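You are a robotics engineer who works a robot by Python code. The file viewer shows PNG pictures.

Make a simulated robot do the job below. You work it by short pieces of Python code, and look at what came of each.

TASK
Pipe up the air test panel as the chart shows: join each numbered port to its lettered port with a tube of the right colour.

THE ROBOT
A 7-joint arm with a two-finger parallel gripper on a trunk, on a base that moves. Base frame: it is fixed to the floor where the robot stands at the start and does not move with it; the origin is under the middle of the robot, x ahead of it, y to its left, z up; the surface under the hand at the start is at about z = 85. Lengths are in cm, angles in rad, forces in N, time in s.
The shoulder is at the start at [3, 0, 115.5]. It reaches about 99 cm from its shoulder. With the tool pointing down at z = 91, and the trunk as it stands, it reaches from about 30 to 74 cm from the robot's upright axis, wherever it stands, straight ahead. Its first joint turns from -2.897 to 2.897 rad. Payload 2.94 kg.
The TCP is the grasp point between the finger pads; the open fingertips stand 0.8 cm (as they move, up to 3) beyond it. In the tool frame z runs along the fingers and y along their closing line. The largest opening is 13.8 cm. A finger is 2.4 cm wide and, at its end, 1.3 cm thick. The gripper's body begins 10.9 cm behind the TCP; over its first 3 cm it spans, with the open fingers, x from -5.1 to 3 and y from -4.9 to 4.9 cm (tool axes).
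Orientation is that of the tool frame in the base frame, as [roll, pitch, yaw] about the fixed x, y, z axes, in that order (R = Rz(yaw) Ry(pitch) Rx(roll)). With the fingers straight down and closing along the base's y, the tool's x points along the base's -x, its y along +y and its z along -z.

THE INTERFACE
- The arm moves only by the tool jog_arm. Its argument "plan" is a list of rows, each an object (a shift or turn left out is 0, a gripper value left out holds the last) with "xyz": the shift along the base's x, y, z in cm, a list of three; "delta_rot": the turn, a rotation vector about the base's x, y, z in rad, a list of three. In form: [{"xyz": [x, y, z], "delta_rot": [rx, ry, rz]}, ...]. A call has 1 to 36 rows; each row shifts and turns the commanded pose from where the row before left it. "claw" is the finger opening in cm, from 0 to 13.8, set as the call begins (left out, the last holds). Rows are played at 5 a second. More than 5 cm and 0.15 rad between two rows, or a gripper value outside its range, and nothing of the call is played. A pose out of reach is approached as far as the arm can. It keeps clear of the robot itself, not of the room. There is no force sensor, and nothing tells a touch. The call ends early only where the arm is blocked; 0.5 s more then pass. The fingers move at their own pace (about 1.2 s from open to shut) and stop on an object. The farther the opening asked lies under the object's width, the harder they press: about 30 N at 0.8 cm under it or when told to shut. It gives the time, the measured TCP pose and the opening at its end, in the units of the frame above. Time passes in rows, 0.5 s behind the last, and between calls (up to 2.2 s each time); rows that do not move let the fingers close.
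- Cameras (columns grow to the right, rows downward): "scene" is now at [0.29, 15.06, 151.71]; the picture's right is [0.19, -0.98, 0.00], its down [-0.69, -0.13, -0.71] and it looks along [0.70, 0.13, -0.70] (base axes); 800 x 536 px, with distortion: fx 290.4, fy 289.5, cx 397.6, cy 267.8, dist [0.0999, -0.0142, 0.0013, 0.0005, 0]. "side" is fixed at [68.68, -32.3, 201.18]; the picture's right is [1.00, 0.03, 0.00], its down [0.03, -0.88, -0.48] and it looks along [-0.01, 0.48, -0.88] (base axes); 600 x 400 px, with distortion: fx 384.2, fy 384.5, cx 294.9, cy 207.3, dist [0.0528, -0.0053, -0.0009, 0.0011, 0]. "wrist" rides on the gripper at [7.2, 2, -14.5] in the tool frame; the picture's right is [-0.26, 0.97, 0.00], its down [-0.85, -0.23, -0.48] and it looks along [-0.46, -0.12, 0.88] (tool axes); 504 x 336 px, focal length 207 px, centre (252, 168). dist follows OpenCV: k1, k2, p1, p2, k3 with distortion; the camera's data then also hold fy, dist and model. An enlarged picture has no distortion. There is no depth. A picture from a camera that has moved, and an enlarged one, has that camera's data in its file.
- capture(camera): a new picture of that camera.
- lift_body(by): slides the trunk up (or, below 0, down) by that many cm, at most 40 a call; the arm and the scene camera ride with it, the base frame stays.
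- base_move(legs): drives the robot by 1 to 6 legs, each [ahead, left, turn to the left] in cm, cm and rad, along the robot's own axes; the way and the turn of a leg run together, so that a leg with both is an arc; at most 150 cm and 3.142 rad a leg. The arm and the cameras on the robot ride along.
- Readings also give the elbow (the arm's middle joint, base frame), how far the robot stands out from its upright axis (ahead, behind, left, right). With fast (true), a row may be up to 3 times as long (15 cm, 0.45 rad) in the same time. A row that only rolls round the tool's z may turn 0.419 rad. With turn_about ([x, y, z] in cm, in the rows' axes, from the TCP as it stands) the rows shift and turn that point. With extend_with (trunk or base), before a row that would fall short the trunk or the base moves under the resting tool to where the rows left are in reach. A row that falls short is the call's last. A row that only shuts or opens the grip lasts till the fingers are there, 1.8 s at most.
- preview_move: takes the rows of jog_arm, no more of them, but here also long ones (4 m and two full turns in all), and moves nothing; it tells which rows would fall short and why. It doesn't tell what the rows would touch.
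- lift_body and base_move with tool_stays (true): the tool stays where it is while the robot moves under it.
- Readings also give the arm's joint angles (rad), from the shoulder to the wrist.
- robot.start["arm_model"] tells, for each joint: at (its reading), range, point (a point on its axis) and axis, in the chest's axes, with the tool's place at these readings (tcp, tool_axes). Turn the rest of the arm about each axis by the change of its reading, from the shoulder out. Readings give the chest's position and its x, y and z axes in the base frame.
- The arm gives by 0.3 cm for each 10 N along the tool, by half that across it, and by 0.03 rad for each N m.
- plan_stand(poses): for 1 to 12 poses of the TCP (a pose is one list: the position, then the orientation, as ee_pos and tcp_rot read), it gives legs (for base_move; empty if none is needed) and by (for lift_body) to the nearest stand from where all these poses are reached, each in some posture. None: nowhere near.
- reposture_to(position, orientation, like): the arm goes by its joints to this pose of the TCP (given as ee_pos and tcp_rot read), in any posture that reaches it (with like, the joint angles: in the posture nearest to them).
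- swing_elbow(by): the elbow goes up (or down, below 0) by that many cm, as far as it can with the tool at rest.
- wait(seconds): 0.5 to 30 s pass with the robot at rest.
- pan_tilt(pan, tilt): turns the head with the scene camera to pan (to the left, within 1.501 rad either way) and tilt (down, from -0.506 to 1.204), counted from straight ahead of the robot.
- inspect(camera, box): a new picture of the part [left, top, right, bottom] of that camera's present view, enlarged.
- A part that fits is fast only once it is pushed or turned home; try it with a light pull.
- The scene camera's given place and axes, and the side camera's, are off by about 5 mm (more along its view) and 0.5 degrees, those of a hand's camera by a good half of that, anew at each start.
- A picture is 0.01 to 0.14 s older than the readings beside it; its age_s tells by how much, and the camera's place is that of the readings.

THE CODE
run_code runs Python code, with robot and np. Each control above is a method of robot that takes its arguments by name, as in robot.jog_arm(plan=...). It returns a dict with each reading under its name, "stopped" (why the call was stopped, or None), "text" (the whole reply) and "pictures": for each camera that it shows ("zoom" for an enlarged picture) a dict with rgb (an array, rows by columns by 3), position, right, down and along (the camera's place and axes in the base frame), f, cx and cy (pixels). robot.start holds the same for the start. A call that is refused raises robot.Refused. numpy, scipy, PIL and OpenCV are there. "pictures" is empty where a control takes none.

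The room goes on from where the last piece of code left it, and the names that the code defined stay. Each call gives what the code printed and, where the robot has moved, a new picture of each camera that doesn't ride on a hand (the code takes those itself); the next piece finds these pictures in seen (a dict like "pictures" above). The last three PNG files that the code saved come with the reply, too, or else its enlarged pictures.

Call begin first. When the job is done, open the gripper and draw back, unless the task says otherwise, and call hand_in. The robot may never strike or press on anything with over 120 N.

Request:
begin()

```text
The code runs in /workdir/runs/start0.
time_s: 0.0
ee_pos: [37.65, 16.03, 132.91]
tcp_rot: [-3.141, -0.001, -3.14]
grip_width: 13.82
joint angles: [-0.492, 0.021, -0.061, 1.395, 0.002, 1.726, 0.431]
elbow: [6.59, 1.97, 151.58]
trunk travel left (down, up): [-37.5, 7.9]
robot x, y, heading: [0.22, -0.27, -0.002]
stands out: [42.8, 28.3, 28.3, 28.3]
chest position: [-0.09, 0.03, 115.42]
chest axes: [[1.0, 0.0, 0.0], [0.0, 1.0, 0.0], [0.0, 0.0, 1.0]]
head pan, tilt: [0.187, 0.777]
at 0 s; pictures: scene, side
```

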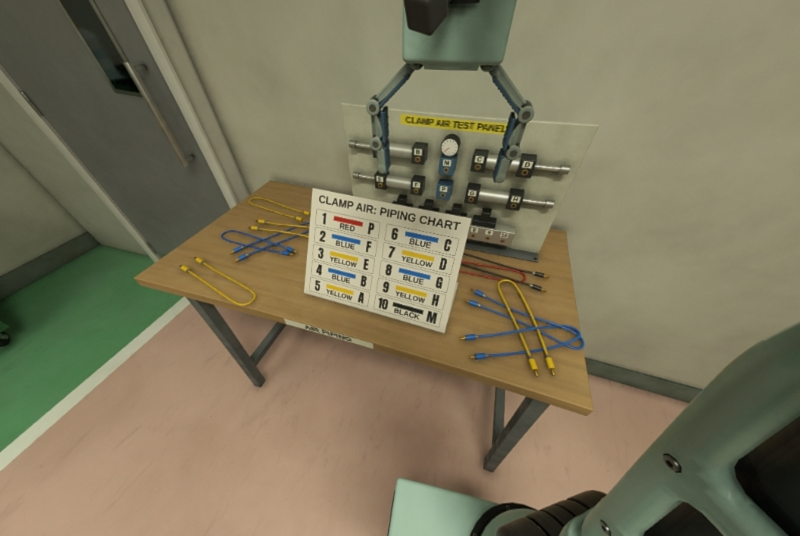

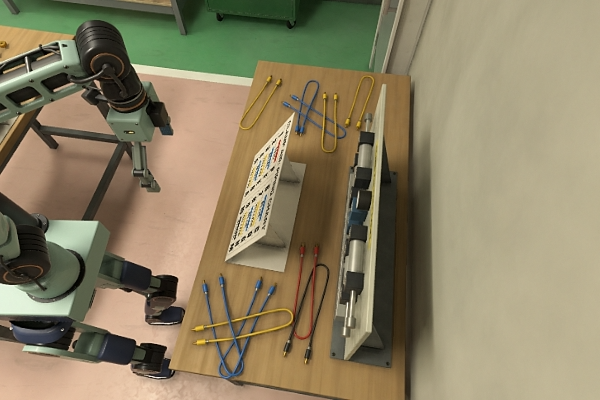

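```python
from PIL import Image
import json
print(robot.start.keys())
print(robot.start['arm_model'])
for k,v in robot.start['pictures'].items(): print(k,{a:b for a,b in v.items() if a!='rgb'})
r=robot.inspect(camera='scene',box=[290,170,480,345])
Image.fromarray(r['pictures']['zoom']['rgb']).save('a.png')
print({a:b for a,b in r['pictures']['zoom'].items() if a!='rgb'}, r['pictures']['zoom']['rgb'].shape)
r=robot.inspect(camera='scene',box=[335,95,605,275])
Image.fromarray(r['pictures']['zoom']['rgb']).save('b.png')
r=robot.capture(camera='wrist')
print(r['text'])
Image.fromarray(r['pictures']['wrist']['rgb']).save('c.png')
```

```text
dict_keys(['stopped', 'text', 'time_s', 'ee_pos', 'tcp_rot', 'grip_width', 'joint angles', 'elbow', 'trunk travel left (down, up)', 'robot x, y, heading', 'stands out', 'chest position', 'chest axes', 'head pan, tilt', 'pictures', 'arm_model'])
{'at': [-0.49148, 0.02007, -0.06074, 1.39469, 0.00122, 1.72683, 0.4311], 'range': [[-2.86234, 2.86234], [-1.46608, 2.05949], [-2.56563, 2.56563], [0.03491, 2.56563], [-2.86234, 2.86234], [-2.00713, 2.00713], [-3.00197, 3.00197]], 'point': [[3.0, 0.0, -14.0], [3.0, 0.0, 0.0], [3.19, 0.1, 10.8], [6.75, 1.77, 35.92], [16.31, 6.17, 41.04], [37.67, 16.0, 44.74], [37.67, 16.0, 37.74]], 'axis': [[0.0, 0.0, -1.0], [-0.472, 0.8816, 0.0], [0.0177, 0.0095, 0.9998], [-0.4177, 0.9086, -0.0012], [0.8975, 0.4128, 0.1554], [-0.4178, 0.9085, 0.0], [0.0001, 0.0, -1.0]], 'slides': [False, False, False, False, False, False, False], 'tcp': [37.68, 16.0, 17.54], 'tool_axes': [[-1.0, 0.0, -0.0001], [0.0, 1.0, 0.0], [0.0001, 0.0, -1.0]]}
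scene {'position': array([  0.29,  15.06, 151.71]), 'right': array([ 0.1857, -0.9826,  0.    ]), 'down': array([-0.6882, -0.13  , -0.7138]), 'along': array([ 0.7014,  0.1325, -0.7004]), 'f': 290.4, 'cx': 397.6, 'cy': 267.8, 'fy': 289.5, 'dist': array([ 0.0999, -0.0142,  0.0013,  0.0005,  0.    ]), 'model': 'radial', 'age_s': 0.02}
wrist {'position': array([ 30.45,  17.94, 147.44]), 'right': array([2.612e-01, 9.653e-01, 4.000e-04]), 'down': array([ 0.8488, -0.2299,  0.476 ]), 'along': array([ 0.4596, -0.1239, -0.8795]), 'f': 206.7, 'cx': 252.0, 'cy': 168.0, 'age_s': 0.022}
side {'position': array([ 68.68, -32.3 , 201.18]), 'right': array([0.9996, 0.029 , 0.    ]), 'down': array([ 0.0254, -0.8756, -0.4823]), 'along': array([-0.014 ,  0.4821, -0.876 ]), 'f': 384.2, 'cx': 294.9, 'cy': 207.3, 'fy': 384.5, 'dist': array([ 0.0528, -0.0053, -0.0009,  0.0011,  0.    ]), 'model': 'radial', 'age_s': 0.057}
{'position': array([  0.29,  15.06, 151.71]), 'right': array([ 0.1857, -0.9826,  0.    ]), 'down': array([-0.6882, -0.13  , -0.7138]), 'along': array([ 0.7014,  0.1325, -0.7004]), 'f': 897.1, 'cx': 437.8, 'cy': 300.1, 'age_s': 0.02} (538, 800, 3)
taken
at 0 s; pictures: a.png, b.png, c.png
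```

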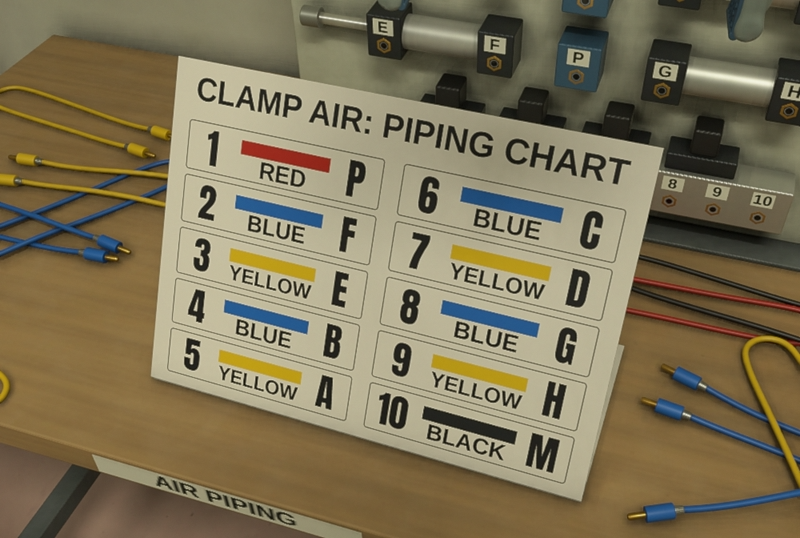

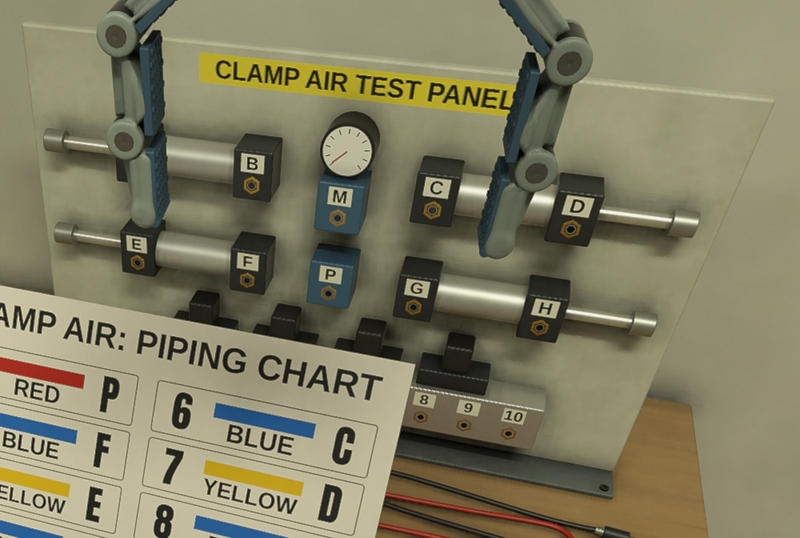

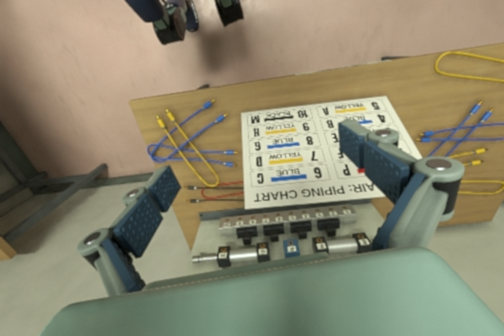

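```python
def sv(r,name,cam='zoom'):
    Image.fromarray(r['pictures'][cam]['rgb']).save(name); return r['pictures'][cam]
Z1=sv(robot.inspect(camera='side',box=[170,230,410,390]),'a.png')
Z2=sv(robot.inspect(camera='side',box=[210,50,420,190]),'b.png')
Z3=sv(robot.inspect(camera='side',box=[200,110,425,290]),'c.png')
for Z in (Z1,Z2,Z3): print({a:b for a,b in Z.items() if a!='rgb'}, Z['rgb'].shape)
```

```text
{'position': array([ 68.68, -32.3 , 201.18]), 'right': array([0.9996, 0.029 , 0.    ]), 'down': array([ 0.0254, -0.8756, -0.4823]), 'along': array([-0.014 ,  0.4821, -0.876 ]), 'f': 961.5, 'cx': 312.3, 'cy': -56.5, 'age_s': 0.057} (396, 600, 3)
{'position': array([ 68.68, -32.3 , 201.18]), 'right': array([0.9996, 0.029 , 0.    ]), 'down': array([ 0.0254, -0.8756, -0.4823]), 'along': array([-0.014 ,  0.4821, -0.876 ]), 'f': 1097.5, 'cx': 243.5, 'cy': 444.6, 'age_s': 0.057} (396, 600, 3)
{'position': array([ 68.68, -32.3 , 201.18]), 'right': array([0.9996, 0.029 , 0.    ]), 'down': array([ 0.0254, -0.8756, -0.4823]), 'along': array([-0.014 ,  0.4821, -0.876 ]), 'f': 848.1, 'cx': 261.8, 'cy': 213.6, 'age_s': 0.057} (396, 600, 3)
at 0 s; pictures: a.png, b.png, c.png
```

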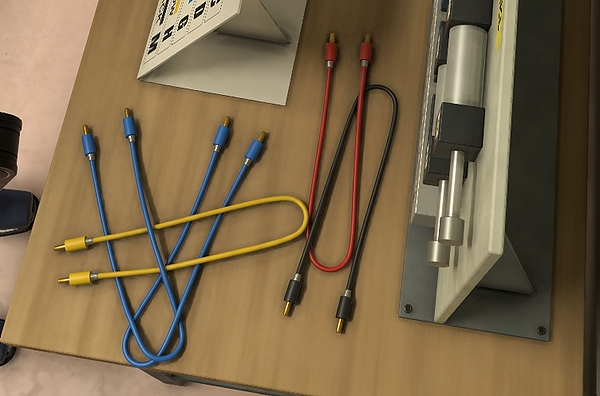

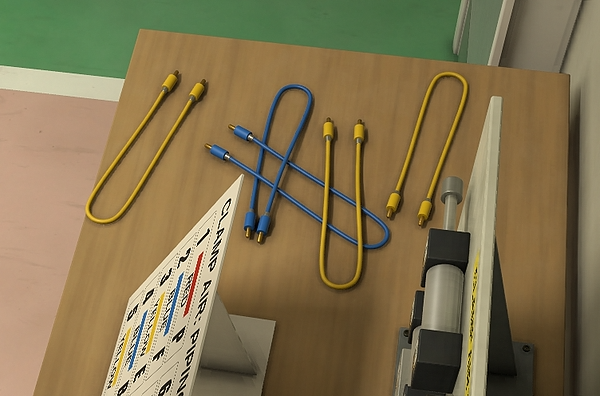

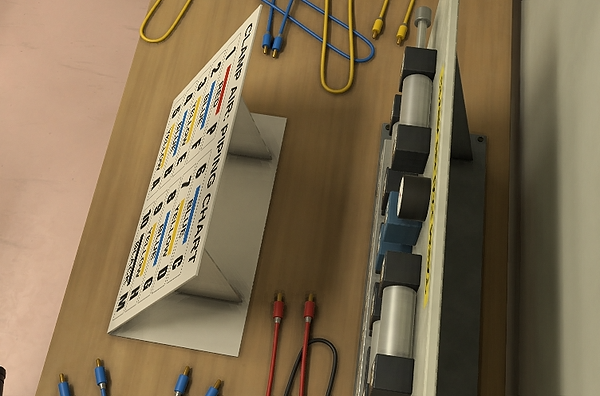

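```python
import time, cv2
from scipy.spatial.transform import Rotation as Rot
from scipy.optimize import least_squares
np.set_printoptions(precision=2,suppress=True,linewidth=150)
def camR(c): return np.array([c['right'],c['down'],c['along']],float)
def ray(c,uv):
    u,v=uv
    if 'dist' in c:
        K=np.array([[c['f'],0,c['cx']],[0,c.get('fy',c['f']),c['cy']],[0,0,1]])
        p=cv2.undistortPoints(np.array([[[u,v]]],float),K,np.array(c['dist'],float))[0,0]
    else: p=[(u-c['cx'])/c['f'],(v-c['cy'])/c['f']]
    d=camR(c).T@np.array([p[0],p[1],1.0]); return np.array(c['position'],float),d/np.linalg.norm(d)
def proj(c,P):
    P=np.atleast_2d(np.array(P,float)); q=(P-c['position'])@camR(c).T
    x=q[:,0]/q[:,2]; y=q[:,1]/q[:,2]
    if 'dist' in c:
        k1,k2,p1,p2,k3=c['dist']; r2=x*x+y*y; s=1+k1*r2+k2*r2**2+k3*r2**3
        x,y=x*s+2*p1*x*y+p2*(r2+2*x*x), y*s+p1*(r2+2*y*y)+2*p2*x*y
    return np.squeeze(np.c_[c['f']*x+c['cx'],c.get('fy',c['f'])*y+c['cy']])
def onz(c,uv,z):
    o,d=ray(c,uv); return o+d*(z-o[2])/d[2]
def tri(*obs):
    A=np.zeros((3,3));b=np.zeros(3);rs=[ray(c,uv) for c,uv in obs]
    for o,d in rs:
        M=np.eye(3)-np.outer(d,d);A+=M;b+=M@o
    P=np.linalg.solve(A,b)
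    return P,[round(float(np.linalg.norm(np.cross(P-o,d))),2) for o,d in rs]
S0=robot.start['pictures']['scene']; D0=robot.start['pictures']['side']
print('table near-right',tri((S0,(591,411)),(D0,(170,368))))
print('table near-left',tri((S0,(135,280)),(D0,(258,61))))
print('table far-left',tri((S0,(272,181)),(D0,(410,76))))
print('chart TL',tri((S0,(312,188)),(D0,(295,112))))
print('chart BR',tri((S0,(445,333)),(D0,(225,260))))
print('chart TR',tri((S0,(471,218)),(D0,(265,235))))
print('panel TL',tri((S0,(342,103)),(D0,(384,85))))
print('panel TR',tri((S0,(599,126)),(D0,(371,330))))
```

```text
table near-right (array([ 33.05, -20.45,  83.99]), [0.35, 0.35])
table near-left (array([ 48.53, 104.84,  83.72]), [0.08, 0.08])
table far-left (array([113.21,  95.51,  84.71]), [0.37, 0.37])
chart TL (array([ 66.3 ,  50.75, 111.5 ]), [0.24, 0.24])
chart BR (array([44.96, 11.13, 85.6 ]), [0.4, 0.4])
chart TR (array([ 59.88,   8.68, 111.82]), [0.09, 0.09])
panel TL (array([ 90.5 ,  48.24, 125.21]), [0.22, 0.22])
panel TR (array([ 82.58, -17.09, 125.23]), [0.33, 0.33])
at 0 s; pictures: none, as the robot has not moved
```

```python
ST={'r':robot.start}
def upd(r):
    if 'ee_pos' in r: ST['r']=r
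    return r
def pose():
    r=ST['r']; return np.array(r['ee_pos'],float),Rot.from_euler('xyz',r['tcp_rot']).as_matrix()
R0=np.diag([-1.,1.,-1.])
def Rz(a): return Rot.from_euler('z',a).as_matrix()
def Ry(a): return Rot.from_euler('y',a).as_matrix()
def Rx(a): return Rot.from_euler('x',a).as_matrix()
D=np.deg2rad
def Rt(yaw,tilt,roll=0):
    # heading yaw (deg), fingers tilted forward by tilt (deg), roll about heading
    return Rz(D(yaw))@Rx(D(roll))@Ry(-D(tilt))@R0
def rows_to(p0,Ra,p1,Rb,step=4.0,astep=0.12):
    dp=np.array(p1,float)-p0; rv=Rot.from_matrix(Rb@Ra.T).as_rotvec()
    n=int(max(1,np.ceil(np.linalg.norm(dp)/step),np.ceil(np.linalg.norm(rv)/astep)))
    return [{'xyz':[float(x) for x in dp/n],'delta_rot':[float(x) for x in rv/n]} for _ in range(n)]
def brief(r):
    print('t',r['time_s'],'p',r['ee_pos'],'rot',r['tcp_rot'],'g',r['grip_width'],'q',r['joint angles'],'el',r['elbow'],'STOP' if r['stopped'] else '',r['stopped'] or '')
def play(rows,claw=None,quiet=False,**kw):
    for i in range(0,len(rows),36):
        a=dict(plan=rows[i:i+36],**kw)
        if claw is not None: a['claw']=claw
        r=upd(robot.jog_arm(**a))
        if r['stopped']: print(r['text']); break
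    if not quiet: brief(r)
    return r
def goto(p,R=None,step=4.0,astep=0.12,claw=None,quiet=False,**kw):
    p0,Ra=pose()
    if R is None: R=Ra
    return play(rows_to(p0,Ra,p,R,step,astep),claw,quiet,**kw)
def prev(*wps):
    p0,Ra=pose(); rows=[]
    for p,R in wps:
        rows+=rows_to(p0,Ra,p,R,15,0.4); p0,Ra=np.array(p,float),R
    r=robot.preview_move(plan=rows); print(r['text']); return r
def grip(w): return play([{'xyz':[0,0,0]}],claw=w)
def cap(cam='wrist',name=None):
    r=robot.capture(camera=cam); c=r['pictures'][cam]
    if name: Image.fromarray(c['rgb']).save(name)
    return c
def zoom(cam,box,name=None):
    r=robot.inspect(camera=cam,box=[int(round(x)) for x in box]); c=r['pictures']['zoom']
    if name: Image.fromarray(c['rgb']).save(name)
    return c
prev(([62,12,130],Rt(-7,20)))
r=goto([62,12,130],Rt(-7,20))
print(r['text']); print(r['pictures'].keys())
W=cap('wrist','a.png')
```

```text
every row is in reach
t 2.0 p [62.1, 11.91, 130.44] rot [3.14, 0.348, 3.016] g 13.82 q [-0.34, 0.414, -0.143, 1.002, -0.056, 1.4, 0.344] el [19.61, 5.21, 147.21]  
time_s: 2.0
ee_pos: [62.1, 11.91, 130.44]
tcp_rot: [3.14, 0.348, 3.016]
grip_width: 13.82
joint angles: [-0.34, 0.414, -0.143, 1.002, -0.056, 1.4, 0.344]
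elbow: [19.61, 5.21, 147.21]
joints allow a turn about the tool's z of: [2.793, -3.491]
trunk travel left (down, up): [-37.5, 7.9]
robot x, y, heading: [0.22, -0.27, -0.002]
stands out: [64.5, 28.3, 28.3, 28.3]
chest position: [-0.11, 0.03, 115.42]
chest axes: [[1.0, 0.0, 0.0001], [0.0, 1.0, 0.0], [-0.0001, 0.0, 1.0]]
head pan, tilt: [0.187, 0.777]
dict_keys([])
at 2 s; pictures: scene, side, a.png
```

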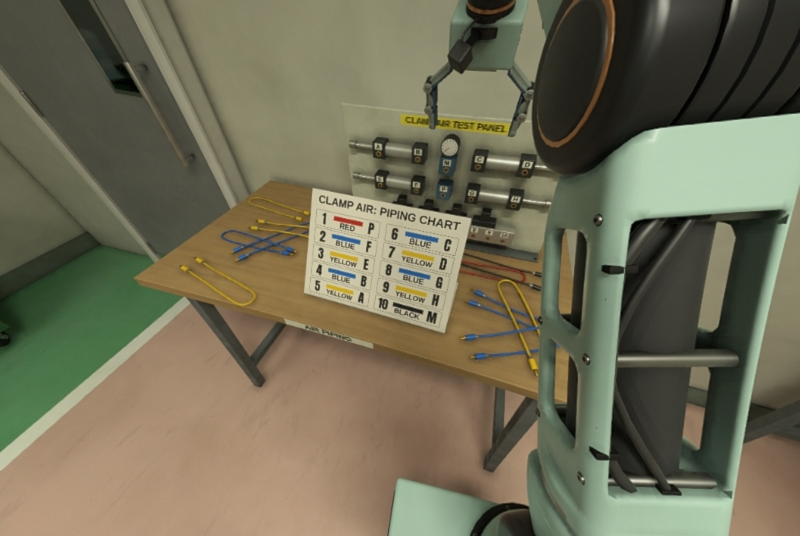

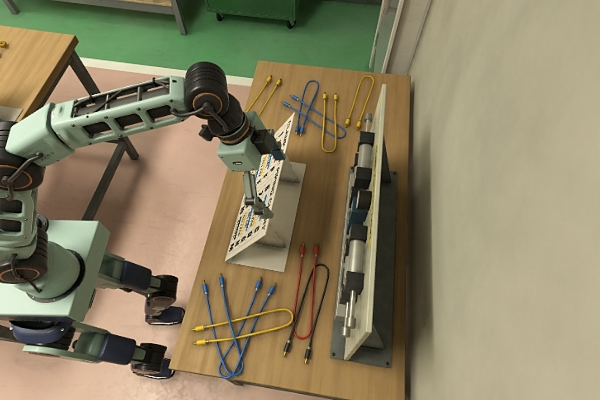

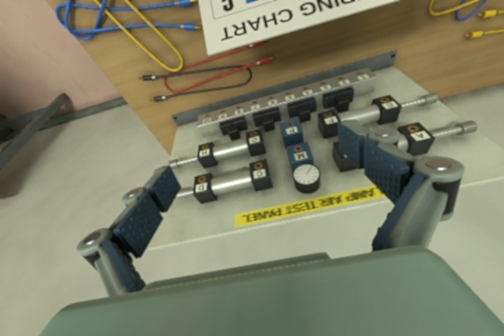

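```python
def flip(c):
    h,w=c['rgb'].shape[:2]; d=dict(c)
    d['rgb']=np.ascontiguousarray(c['rgb'][::-1,::-1]); d['right']=-np.array(c['right']); d['down']=-np.array(c['down'])
    d['cx']=w-1-c['cx']; d['cy']=h-1-c['cy']; return d
def save(c,name): Image.fromarray(c['rgb']).save(name)
def wait(s=0.5,quiet=True):
    r=upd(robot.wait(seconds=s))
    if not quiet: brief(r)
    return r
wait(0.5,False)
r=goto([66,12,120],Rt(-7,25)); wait(0.5,False)
W=cap('wrist'); save(flip(W),'a.png')
Z=zoom('wrist',[126,84,378,252]); print(Z['rgb'].shape,{a:b for a,b in Z.items() if a!='rgb'}); save(flip(Z),'b.png')
print({a:b for a,b in W.items() if a!='rgb'})
```

```text
t 2.6 p [62.09, 11.94, 130.44] rot [3.138, 0.351, 3.016] g 13.82 q [-0.342, 0.412, -0.143, 1.005, -0.058, 1.396, 0.346] el [19.61, 5.21, 147.21]  
t 3.6 p [65.98, 11.85, 119.78] rot [-3.137, 0.436, 3.02] g 13.82 q [-0.361, 0.436, -0.155, 1.3, -0.105, 1.004, 0.394] el [20.48, 6.38, 146.7]  
t 4.1 p [65.96, 11.84, 119.82] rot [-3.137, 0.436, 3.02] g 13.82 q [-0.36, 0.435, -0.154, 1.3, -0.105, 1.004, 0.394] el [20.28, 5.92, 146.67]  
(336, 504, 3) {'position': array([ 53.57,  15.55, 129.91]), 'right': array([0.36, 0.93, 0.11]), 'down': array([ 0.54, -0.3 ,  0.79]), 'along': array([ 0.77, -0.23, -0.6 ]), 'f': 413.4, 'cx': 252.0, 'cy': 168.0, 'age_s': 0.048}
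{'position': array([ 53.57,  15.55, 129.91]), 'right': array([0.36, 0.93, 0.11]), 'down': array([ 0.54, -0.3 ,  0.79]), 'along': array([ 0.77, -0.23, -0.6 ]), 'f': 206.7, 'cx': 252.0, 'cy': 168.0, 'age_s': 0.048}
at 4 s; pictures: scene, side, a.png, b.png
```

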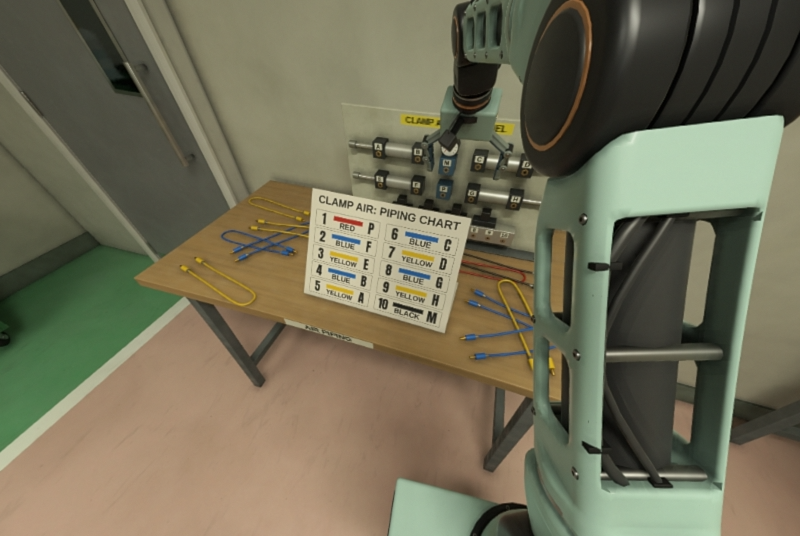

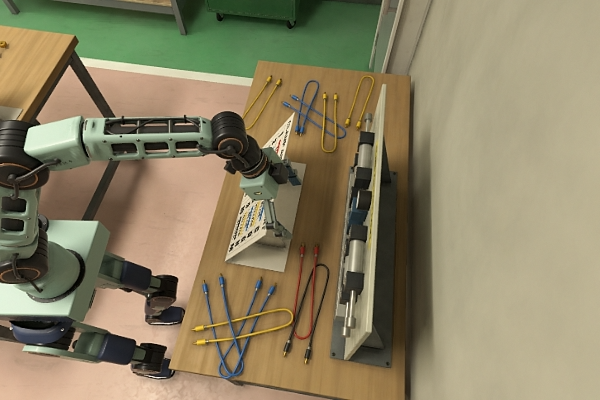

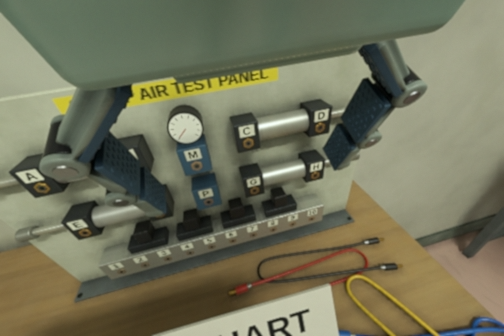

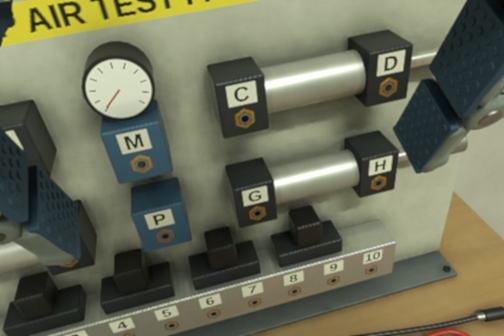

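```python
def virt(tiles,base,box,s):
    # compose zoom tiles into one pinhole picture of scale s over box of the base view
    l,t,r,b=box; Wd,H=int((r-l)*s),int((b-t)*s); out=np.zeros((H,Wd,3),np.uint8)
    c={k:v for k,v in tiles[0].items() if k!='rgb'}
    c['f']=base['f']*s; c['cx']=(base['cx']-l)*s; c['cy']=(base['cy']-t)*s
    for z in tiles:
        k=c['f']/z['f']; M=np.array([[k,0,c['cx']-k*z['cx']],[0,k,c['cy']-k*z['cy']]])
        im=cv2.warpAffine(z['rgb'],M,(Wd,H),flags=cv2.INTER_LINEAR,borderMode=cv2.BORDER_REPLICATE)
        m=cv2.warpAffine(np.ones(z['rgb'].shape[:2],np.uint8),M,(Wd,H),flags=cv2.INTER_NEAREST)>0
        out[m]=im[m]
    c['rgb']=out; return c
def mosaic(box=(0,0,504,336),s=3,fl=True):
    base={'f':206.7,'cx':252.,'cy':168.}
    l,t,r,b=box; tw,th=504/s,336/s
    nx=int(np.ceil((r-l)/tw-1e-6)); ny=int(np.ceil((b-t)/th-1e-6)); tiles=[]
    for j in range(ny):
        for i in range(nx):
            x=min(l+i*tw,504-tw); y=min(t+j*th,336-th)
            tiles.append(zoom('wrist',[x,y,x+tw,y+th]))
    c=virt(tiles,base,box,s); c['tp'],c['tR']=pose()
    return flip(c) if fl else c
t=time.time()
V=[]
V.append(mosaic((0,0,504,280),3)); save(V[-1],'a.png'); print(time.time()-t)
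goto([68,26,120],Rt(-7,25)); wait(0.5,False)
V.append(mosaic((0,0,504,280),3)); save(V[-1],'b.png')
```

```text
5.196199893951416
t 5.3 p [67.96, 26.14, 120.05] rot [-3.14, 0.431, 3.02] g 13.82 q [-0.539, 0.682, -0.136, 0.892, -0.152, 1.21, 0.597] el [25.0, 12.52, 141.2]  
t 5.8 p [67.96, 26.12, 120.03] rot [3.141, 0.431, 3.024] g 13.82 q [-0.538, 0.679, -0.136, 0.899, -0.15, 1.203, 0.593] el [24.78, 12.47, 141.51]
at 6 s; pictures: scene, side, a.png, b.png
```

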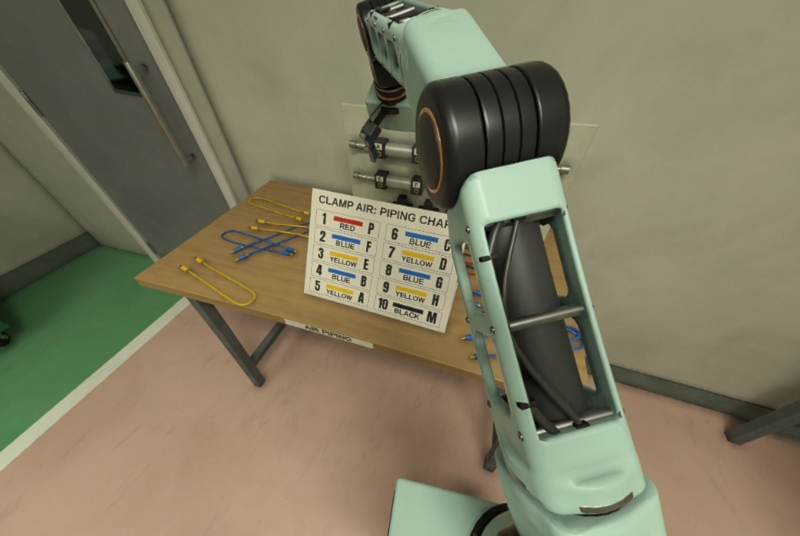

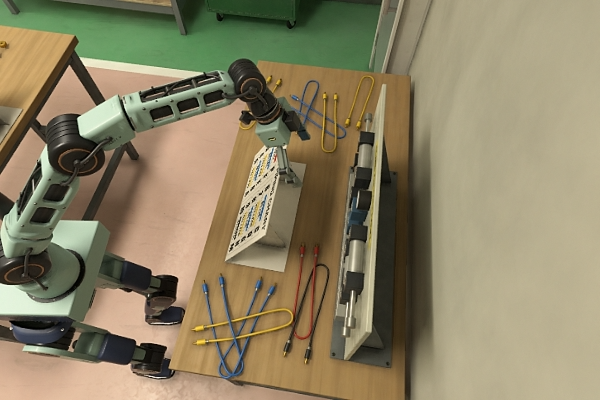

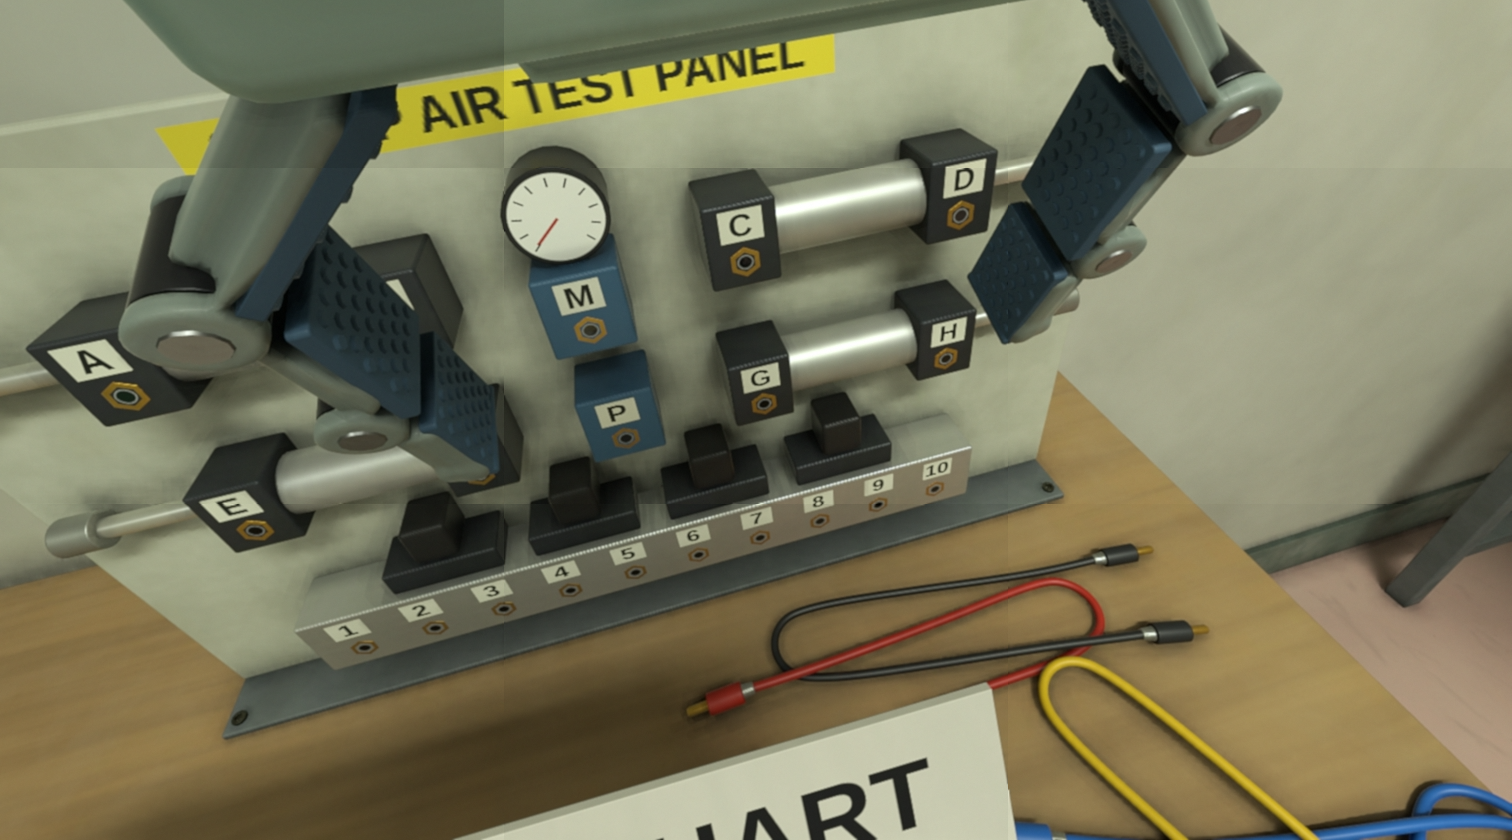

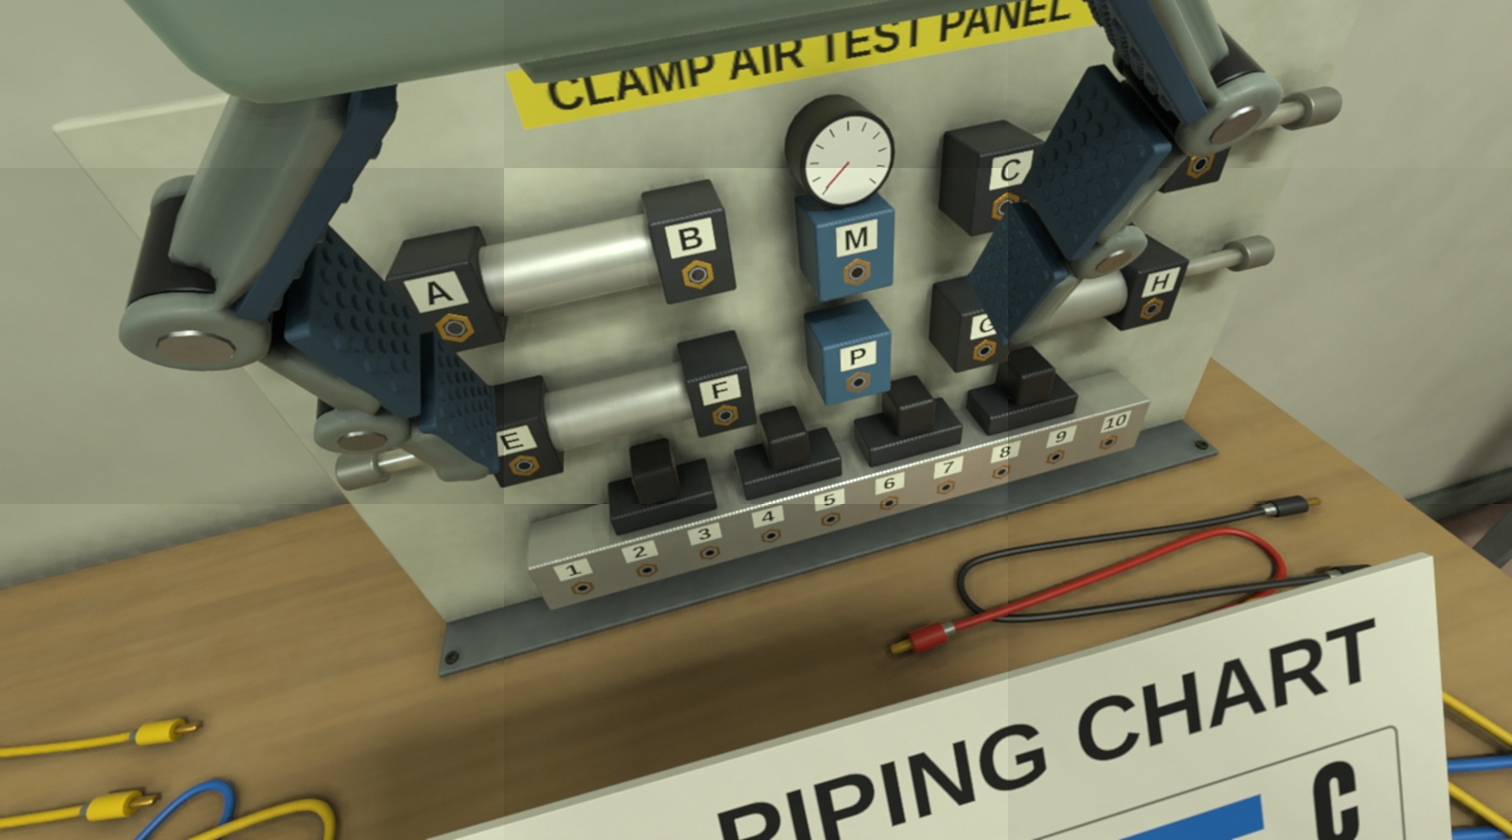

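```python
o0={'A':(126,396),'E':(255,531),'M':(590,330),'P':(626,438),'C':(745,261),'D':(960,215),'G':(764,403),'H':(946,358),
'1':(365,648),'2':(435,628),'3':(504,609),'4':(570,590),'5':(635,572),'6':(698,554),'7':(760,537),'8':(820,521),'9':(878,505),'10':(935,489)}
o1={'A':(454,328),'B':(698,274),'E':(524,466),'F':(725,415),'M':(857,272),'P':(858,382),'C':(1005,208),'D':(1200,164),'G':(984,351),'H':(1152,309),
'1':(583,588),'2':(647,570),'3':(710,552),'4':(771,535),'5':(830,519),'6':(889,503),'7':(946,487),'8':(1002,471),'9':(1055,456),'10':(1109,442)}
PT={}
UV=Rz(D(-7))
for k in o0:
    P,e=tri((V[0],o0[k]),(V[1],o1[k])); PT[k]=P; print(k,P,e,UV.T@P)
for n,a,b in [('chartTR',(989,683),(1428,553)),('baseL',(224,738),(440,674)),('baseR',(1063,494),(1218,452)),('redtip',(688,713),(891,650)),('blacktip',(1153,549),(1321,501))]:
    P,e=tri((V[0],a),(V[1],b)); print(n,P,e,UV.T@P)
```

```text
A [ 84.01  36.57 113.76] [0.07, 0.07] [ 78.93  46.54 113.76]
E [ 83.83  36.56 103.74] [0.06, 0.06] [ 78.75  46.5  103.74]
M [ 81.23  16.12 111.84] [0.07, 0.07] [ 78.66  25.9  111.84]
P [ 81.29  16.12 103.74] [0.07, 0.07] [ 78.72  25.9  103.74]
C [ 80.25   7.66 113.77] [0.02, 0.02] [ 78.72  17.39 113.77]
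D [ 78.75  -4.23 113.77] [0.07, 0.07] [ 78.68   5.4  113.77]
G [ 80.25   7.66 103.71] [0.04, 0.04] [ 78.71  17.38 103.71]
H [ 78.66  -4.22 103.78] [0.05, 0.05] [ 78.58   5.4  103.78]
1 [83.79 36.75 90.76] [0.06, 0.06] [78.68 46.69 90.76]
2 [83.19 32.18 90.83] [0.05, 0.05] [78.65 42.07 90.83]
3 [82.61 27.57 90.86] [0.08, 0.08] [78.64 37.43 90.86]
4 [81.99 23.02 90.97] [0.07, 0.07] [78.58 32.84 90.97]
5 [81.53 18.47 90.78] [0.06, 0.06] [78.67 28.27 90.78]
6 [80.85 13.9  90.93] [0.03, 0.03] [78.56 23.65 90.93]
7 [80.32  9.29 90.87] [0.05, 0.05] [78.59 19.01 90.87]
8 [79.64  4.77 91.01] [0.09, 0.09] [78.46 14.44 91.01]
9 [79.2   0.18 90.83] [0.11, 0.11] [78.59  9.83 90.83]
10 [78.54 -4.35 90.91] [0.07, 0.07] [78.48  5.25 90.91]
chartTR [ 59.22   8.55 111.43] [0.03, 0.03] [ 57.74  15.71 111.43]
baseL [85.47 48.95 84.86] [0.1, 0.1] [78.87 59.   84.86]
baseR [ 77.17 -16.44  85.1 ] [0.03, 0.03] [78.6  -6.91 85.1 ]
redtip [73.64 17.8  85.06] [0.09, 0.09] [70.92 26.64 85.06]
blacktip [ 70.17 -18.37  85.53] [0.05, 0.05] [71.88 -9.68 85.53]
at 6 s; pictures: none, as the robot has not moved
```

```python
YAW=-7.2
RP=Rz(D(YAW)); OP=np.array([81.25,16.15,0.])   # panel frame: u inward (0 at port faces), v left (0 at P), z as base
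def B(u,v,z): return OP+RP@np.array([u,v,z],float)
def PF(P): return (np.array(P,float)-OP)@RP
PN={str(i+1):(20.7-4.6*i,90.87) for i in range(10)}
PN.update(A=(20.5,113.76),B=(8.5,113.76),C=(-8.5,113.76),D=(-20.5,113.76),E=(20.5,103.75),F=(8.5,103.75),G=(-8.5,103.75),H=(-20.5,103.75),P=(0,103.75),M=(0,111.8))
for k in PT: print(k,PF(PT[k])-np.array([0,*PN[k]]),end='; ')
def wcam():
    c=cap('wrist'); c['tp'],c['tR']=pose(); return c
def zat(P,s=6,base=None,cam='wrist',fl=None):
    if base is None: base=cap(cam)
    h,w=base['rgb'].shape[:2]; u,v=proj(base,P); bw,bh=w/s,h/s
    l=min(max(u-bw/2,0),w-bw); t=min(max(v-bh/2,0),h-bh)
    z=zoom(cam,[l,t,l+bw,t+bh]); z['tp'],z['tR']=pose()
    if fl is None: fl=cam=='wrist'
    return flip(z) if fl else z
def up(c,k):
    d=dict(c); d['rgb']=cv2.resize(c['rgb'],None,fx=k,fy=k,interpolation=cv2.INTER_CUBIC); d['f']=c['f']*k
    d['cx']=(c['cx']+.5)*k-.5; d['cy']=(c['cy']+.5)*k-.5
    if 'fy' in c: d['fy']=c['fy']*k
    return d
W=wcam()
a=zat(B(0,*PN['B']),6,W); b=zat(B(0,*PN['4']),6,W); c=zat([72.5,15,85.3],6,W); d=zat([82,56,85.3],6,W)
Image.fromarray(np.vstack([np.hstack([a['rgb'],b['rgb']]),np.hstack([c['rgb'],d['rgb']])])).resize((1512,1008),Image.BICUBIC).save('a.png')
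print(a['f'],a['cx'],a['cy'])
```

```text
A [0.18 0.11 0.  ]; E [ 0.01  0.07 -0.01]; M [-0.01 -0.04  0.04]; P [ 0.04 -0.03 -0.01]; C [ 0.07 -0.05  0.01]; D [ 0.07 -0.04  0.01]; G [ 0.07 -0.05 -0.04]; H [-0.02 -0.03  0.03]; 1 [-0.07  0.05 -0.11]; 2 [-0.08  0.04 -0.04]; 3 [-0.08 -0.   -0.01]; 4 [-0.13  0.01  0.1 ]; 5 [-0.01  0.03 -0.09]; 6 [-0.11  0.02  0.06]; 7 [-0.07 -0.02  0.  ]; 8 [-0.17  0.01  0.14]; 9 [-0.03 -0.   -0.04]; 10 [-0.12  0.02  0.04]; 1240.3 365.0 281.0
at 6 s; pictures: a.png
```

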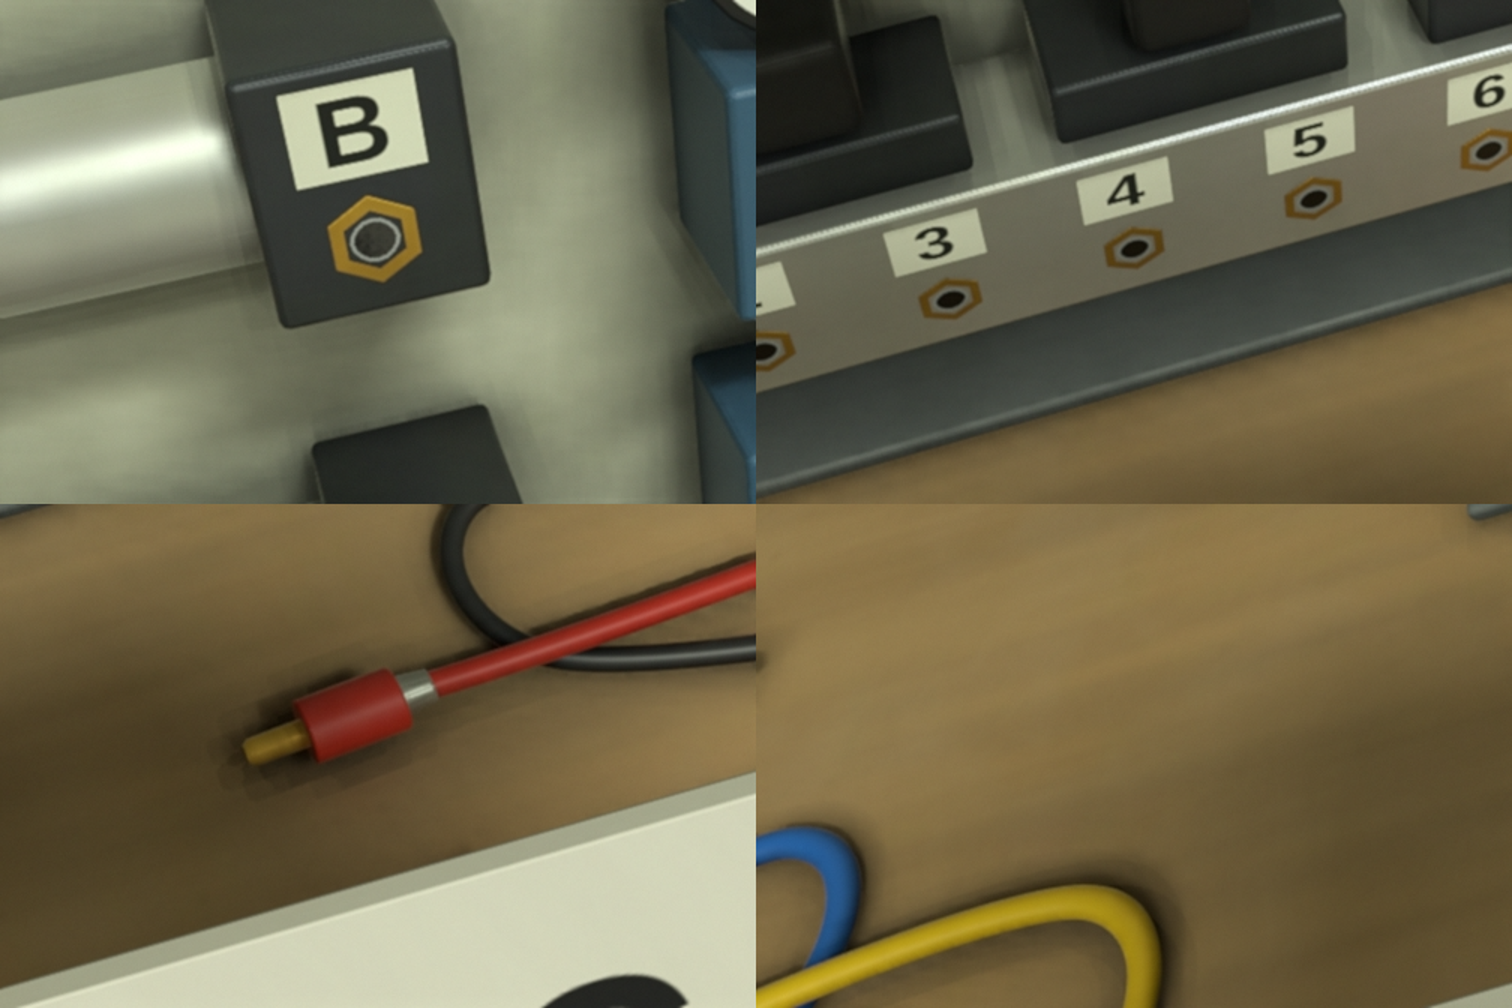

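```python
def rectify(c,P0,ex,ey,half=1.6,ppc=80,hy=None):
    hy=hy or half
    nx=int(2*half*ppc)+1; ny=int(2*hy*ppc)+1
    gx,gy=np.meshgrid(np.linspace(-half,half,nx),np.linspace(-hy,hy,ny))
    P=np.array(P0)+gx[...,None]*np.array(ex)+gy[...,None]*np.array(ey)
    uv=proj(c,P.reshape(-1,3)).reshape(ny,nx,2).astype(np.float32)
    return cv2.remap(c['rgb'],uv[...,0],uv[...,1],cv2.INTER_LINEAR)
def hexT(ppc=80,Ro=0.87,Ri=0.60,half=1.0):
    n=int(2*half*ppc)+1; gx,gy=np.meshgrid(np.linspace(-half,half,n),np.linspace(-half,half,n))
    d=np.max([np.abs(gx*np.cos(a)+gy*np.sin(a)) for a in (0,np.pi/3,2*np.pi/3)],0)/np.cos(np.pi/6)
    return cv2.GaussianBlur(((d<Ro)&(d>Ri)).astype(np.float32),(0,0),2)
def brass(im):
    f=im.astype(np.float32); return (f[...,0]-f[...,2])/(f.sum(2)+60)
def findport(c,k,P0=None,half=1.8):
    if P0 is None: P0=B(0,*PN[k])
    ex=-RP[:,1]; ey=np.array([0,0,-1.]); im=rectify(c,P0,ex,ey,half)
    T=hexT(); m=cv2.matchTemplate(brass(im),T,cv2.TM_CCOEFF_NORMED)
    j,i=np.unravel_index(m.argmax(),m.shape); dx=(i-(m.shape[1]-1)/2)/80; dy=(j-(m.shape[0]-1)/2)/80
    P=P0+dx*ex+dy*ey; return P,float(m.max()),im
W=wcam(); ims=[]
for k in ['A','B','E','F','M','P','1','4','7','10']:
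    z=zat(B(0,*PN[k]),6,W); P,s,im=findport(z,k); print(k,PF(P)-[0,*PN[k]],round(s,2)); ims.append(im)
Image.fromarray(np.vstack([np.hstack(ims[:5]),np.hstack(ims[5:])])).save('a.png')
np.set_printoptions(precision=4)
for c in [V[0],V[1],W]:
    print(c['tR'].T@(c['position']-c['tp']), (camR(c)@c['tR']).ravel())
np.set_printoptions(precision=2)
```

```text
A [-0.   -0.01  0.21] 0.95
B [-0.   -0.01  0.2 ] 0.95
E [0.   0.04 0.16] 0.95
F [-0.    0.01  0.16] 0.94
M [0.   0.   0.15] 0.87
P [0.   0.01 0.16] 0.91
1 [0.   0.1  0.01] 0.95
4 [0.   0.04 0.04] 0.94
7 [-0.    0.03  0.06] 0.94
10 [-0.    0.05  0.09] 0.93
[  7.2947   2.113  -14.5398] [ 0.264  -0.9645 -0.0025  0.8481  0.2309  0.4769 -0.4594 -0.128   0.879 ]
[  7.2449   1.9748 -14.59  ] [ 0.2638 -0.9645  0.0003  0.848   0.232   0.4765 -0.4598 -0.1254  0.8792]
[  7.2449   1.9748 -14.59  ] [-0.2638  0.9645 -0.0003 -0.848  -0.232  -0.4765 -0.4598 -0.1254  0.8792]
at 6 s; pictures: a.png
```

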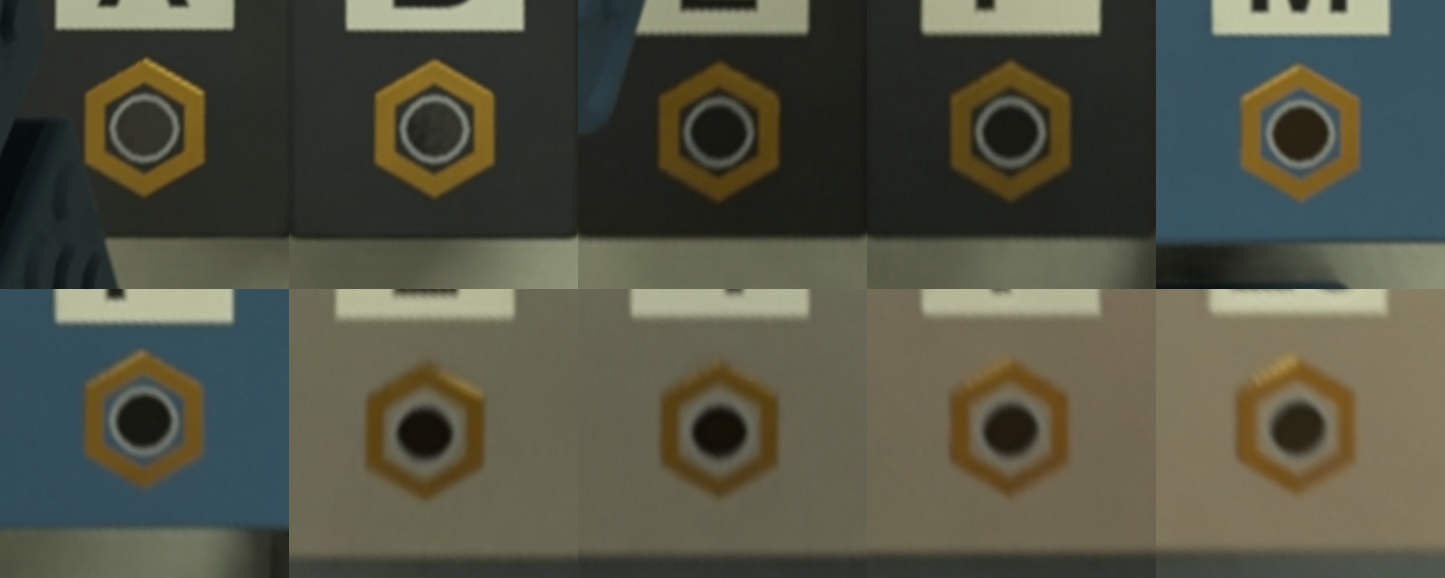

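```python
def RT(yaw,tilt,roll=0): return Rt(YAW+yaw,tilt,roll)
OBS=[]
def observe(keys=None,thr=0.8):
    W=wcam(); rec={'cam':{k:v for k,v in W.items() if k!='rgb'},'q':list(ST['r']['joint angles']),'chest':(ST['r']['chest position'],ST['r']['chest axes']),'pts':{}}
    for k in keys or ['A','B','C','D','E','F','G','H','M','P','1','3','5','6','8','10']:
        P0=B(0,*PN[k]); u,v=proj(W,P0)
        if not(15<u<489 and 12<v<250): continue
        z=zat(P0,6,W); P,s,im=findport(z,k)
        if s>thr:
            q=camR(W)@(P-W['position']); rec['pts'][k]=q[:2]/q[2]
    OBS.append(rec); print(len(OBS),list(rec['pts']))
    return rec
observe()
for u,v,z,y,t,ro in [(-12,15,120,-30,20,0),(-12,5,121,0,25,25),(-12,0,118,0,45,0),(-12,-5,121,0,25,-25),(-12,-15,120,30,20,0),(-12,-10,120,0,25,0),(-12,0,120,0,8,0),(-10,0,109,0,15,0),(-12,0,120,0,25,0)]:
    r=goto(B(u,v,z),RT(y,t,ro)); 
    if r['stopped']: break
    wait(0.7); observe()
```

```text
1 ['A', 'B', 'D', 'E', 'F', 'G', 'H', 'M', 'P', '1', '3', '5', '6', '8', '10']
t 6.8 p [69.33, 28.94, 119.8] rot [3.128, 0.403, 2.778] g 13.82 q [-0.543, 1.061, -0.202, 0.171, -0.108, 1.632, 0.805] el [31.47, 16.39, 130.06]  
2 ['B', 'C', 'E', 'F', 'G', 'M', 'P', '1', '3', '5', '6', '8', '10']
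t 9.2 p [69.87, 22.86, 120.99] rot [2.672, 0.391, 2.824] g 13.82 q [-0.253, 0.518, -0.002, 1.196, 0.265, 0.874, 0.363] el [23.15, 5.28, 144.89]  
3 ['A', 'B', 'C', 'E', 'F', 'H', 'M', 'P', '1', '3', '5', '6', '8', '10']
t 11.4 p [69.33, 17.53, 118.18] rot [3.14, 0.786, 3.017] g 13.82 q [-0.696, 0.433, -0.403, 1.541, -0.382, 0.525, 0.778] el [17.56, 10.81, 146.79]  
4 ['A', 'B', 'C', 'E', 'F', 'G', 'H', 'M', 'P', '3', '5', '6', '8', '10']
t 13.5 p [68.72, 12.96, 120.92] rot [-2.663, 0.395, -3.068] g 13.82 q [-0.579, 0.716, -0.346, 0.904, -0.349, 1.33, 0.41] el [25.39, 13.04, 140.65]  
5 ['C', 'D', 'F', 'G', 'H', 'M', 'P', '1', '3', '5', '6', '8', '10']
t 15.8 p [67.47, 2.91, 119.95] rot [-3.138, 0.345, -2.741] g 13.82 q [-0.009, 0.518, -0.038, 1.134, 0.169, 1.175, -0.463] el [23.88, 0.23, 145.02]  
6 ['B', 'C', 'F', 'G', 'H', 'M', 'P', '3', '5', '6', '8', '10']
t 17.9 p [67.91, 7.67, 119.88] rot [3.14, 0.437, 3.009] g 13.82 q [-0.311, 0.471, -0.215, 1.248, -0.017, 1.009, 0.279] el [21.47, 5.23, 146.18]  
7 ['C', 'D', 'E', 'F', 'G', 'H', 'M', 'P', '1', '3', '5', '6', '8', '10']
t 19.9 p [69.07, 16.97, 119.85] rot [-3.139, 0.157, 3.013] g 13.82 q [-0.288, 1.012, -0.091, 0.216, 0.017, 1.768, 0.38] el [34.12, 8.9, 131.83]  
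8 ['B', 'C', 'F', 'G', 'M', 'P', '1', '3', '5', '6', '8', '10']
t 21.8 p [71.15, 17.2, 109.01] rot [3.134, 0.262, 3.018] g 13.82 q [-0.356, 0.824, -0.157, 0.913, 0.024, 1.166, 0.38] el [30.02, 9.31, 137.43]  
9 ['F', 'G', 'P', '1', '3', '5', '6', '8', '10']
t 23.6 p [69.46, 17.95, 119.96] rot [-3.14, 0.436, 3.013] g 13.82 q [-0.454, 0.611, -0.211, 1.025, -0.065, 1.119, 0.449] el [24.26, 9.43, 142.91]  
10 ['A', 'B', 'C', 'E', 'F', 'G', 'H', 'M', 'P', '1', '3', '5', '6', '8', '10']
at 24 s; pictures: scene, side, 230_zoom.png, 231_zoom.png, 232_zoom.png
```

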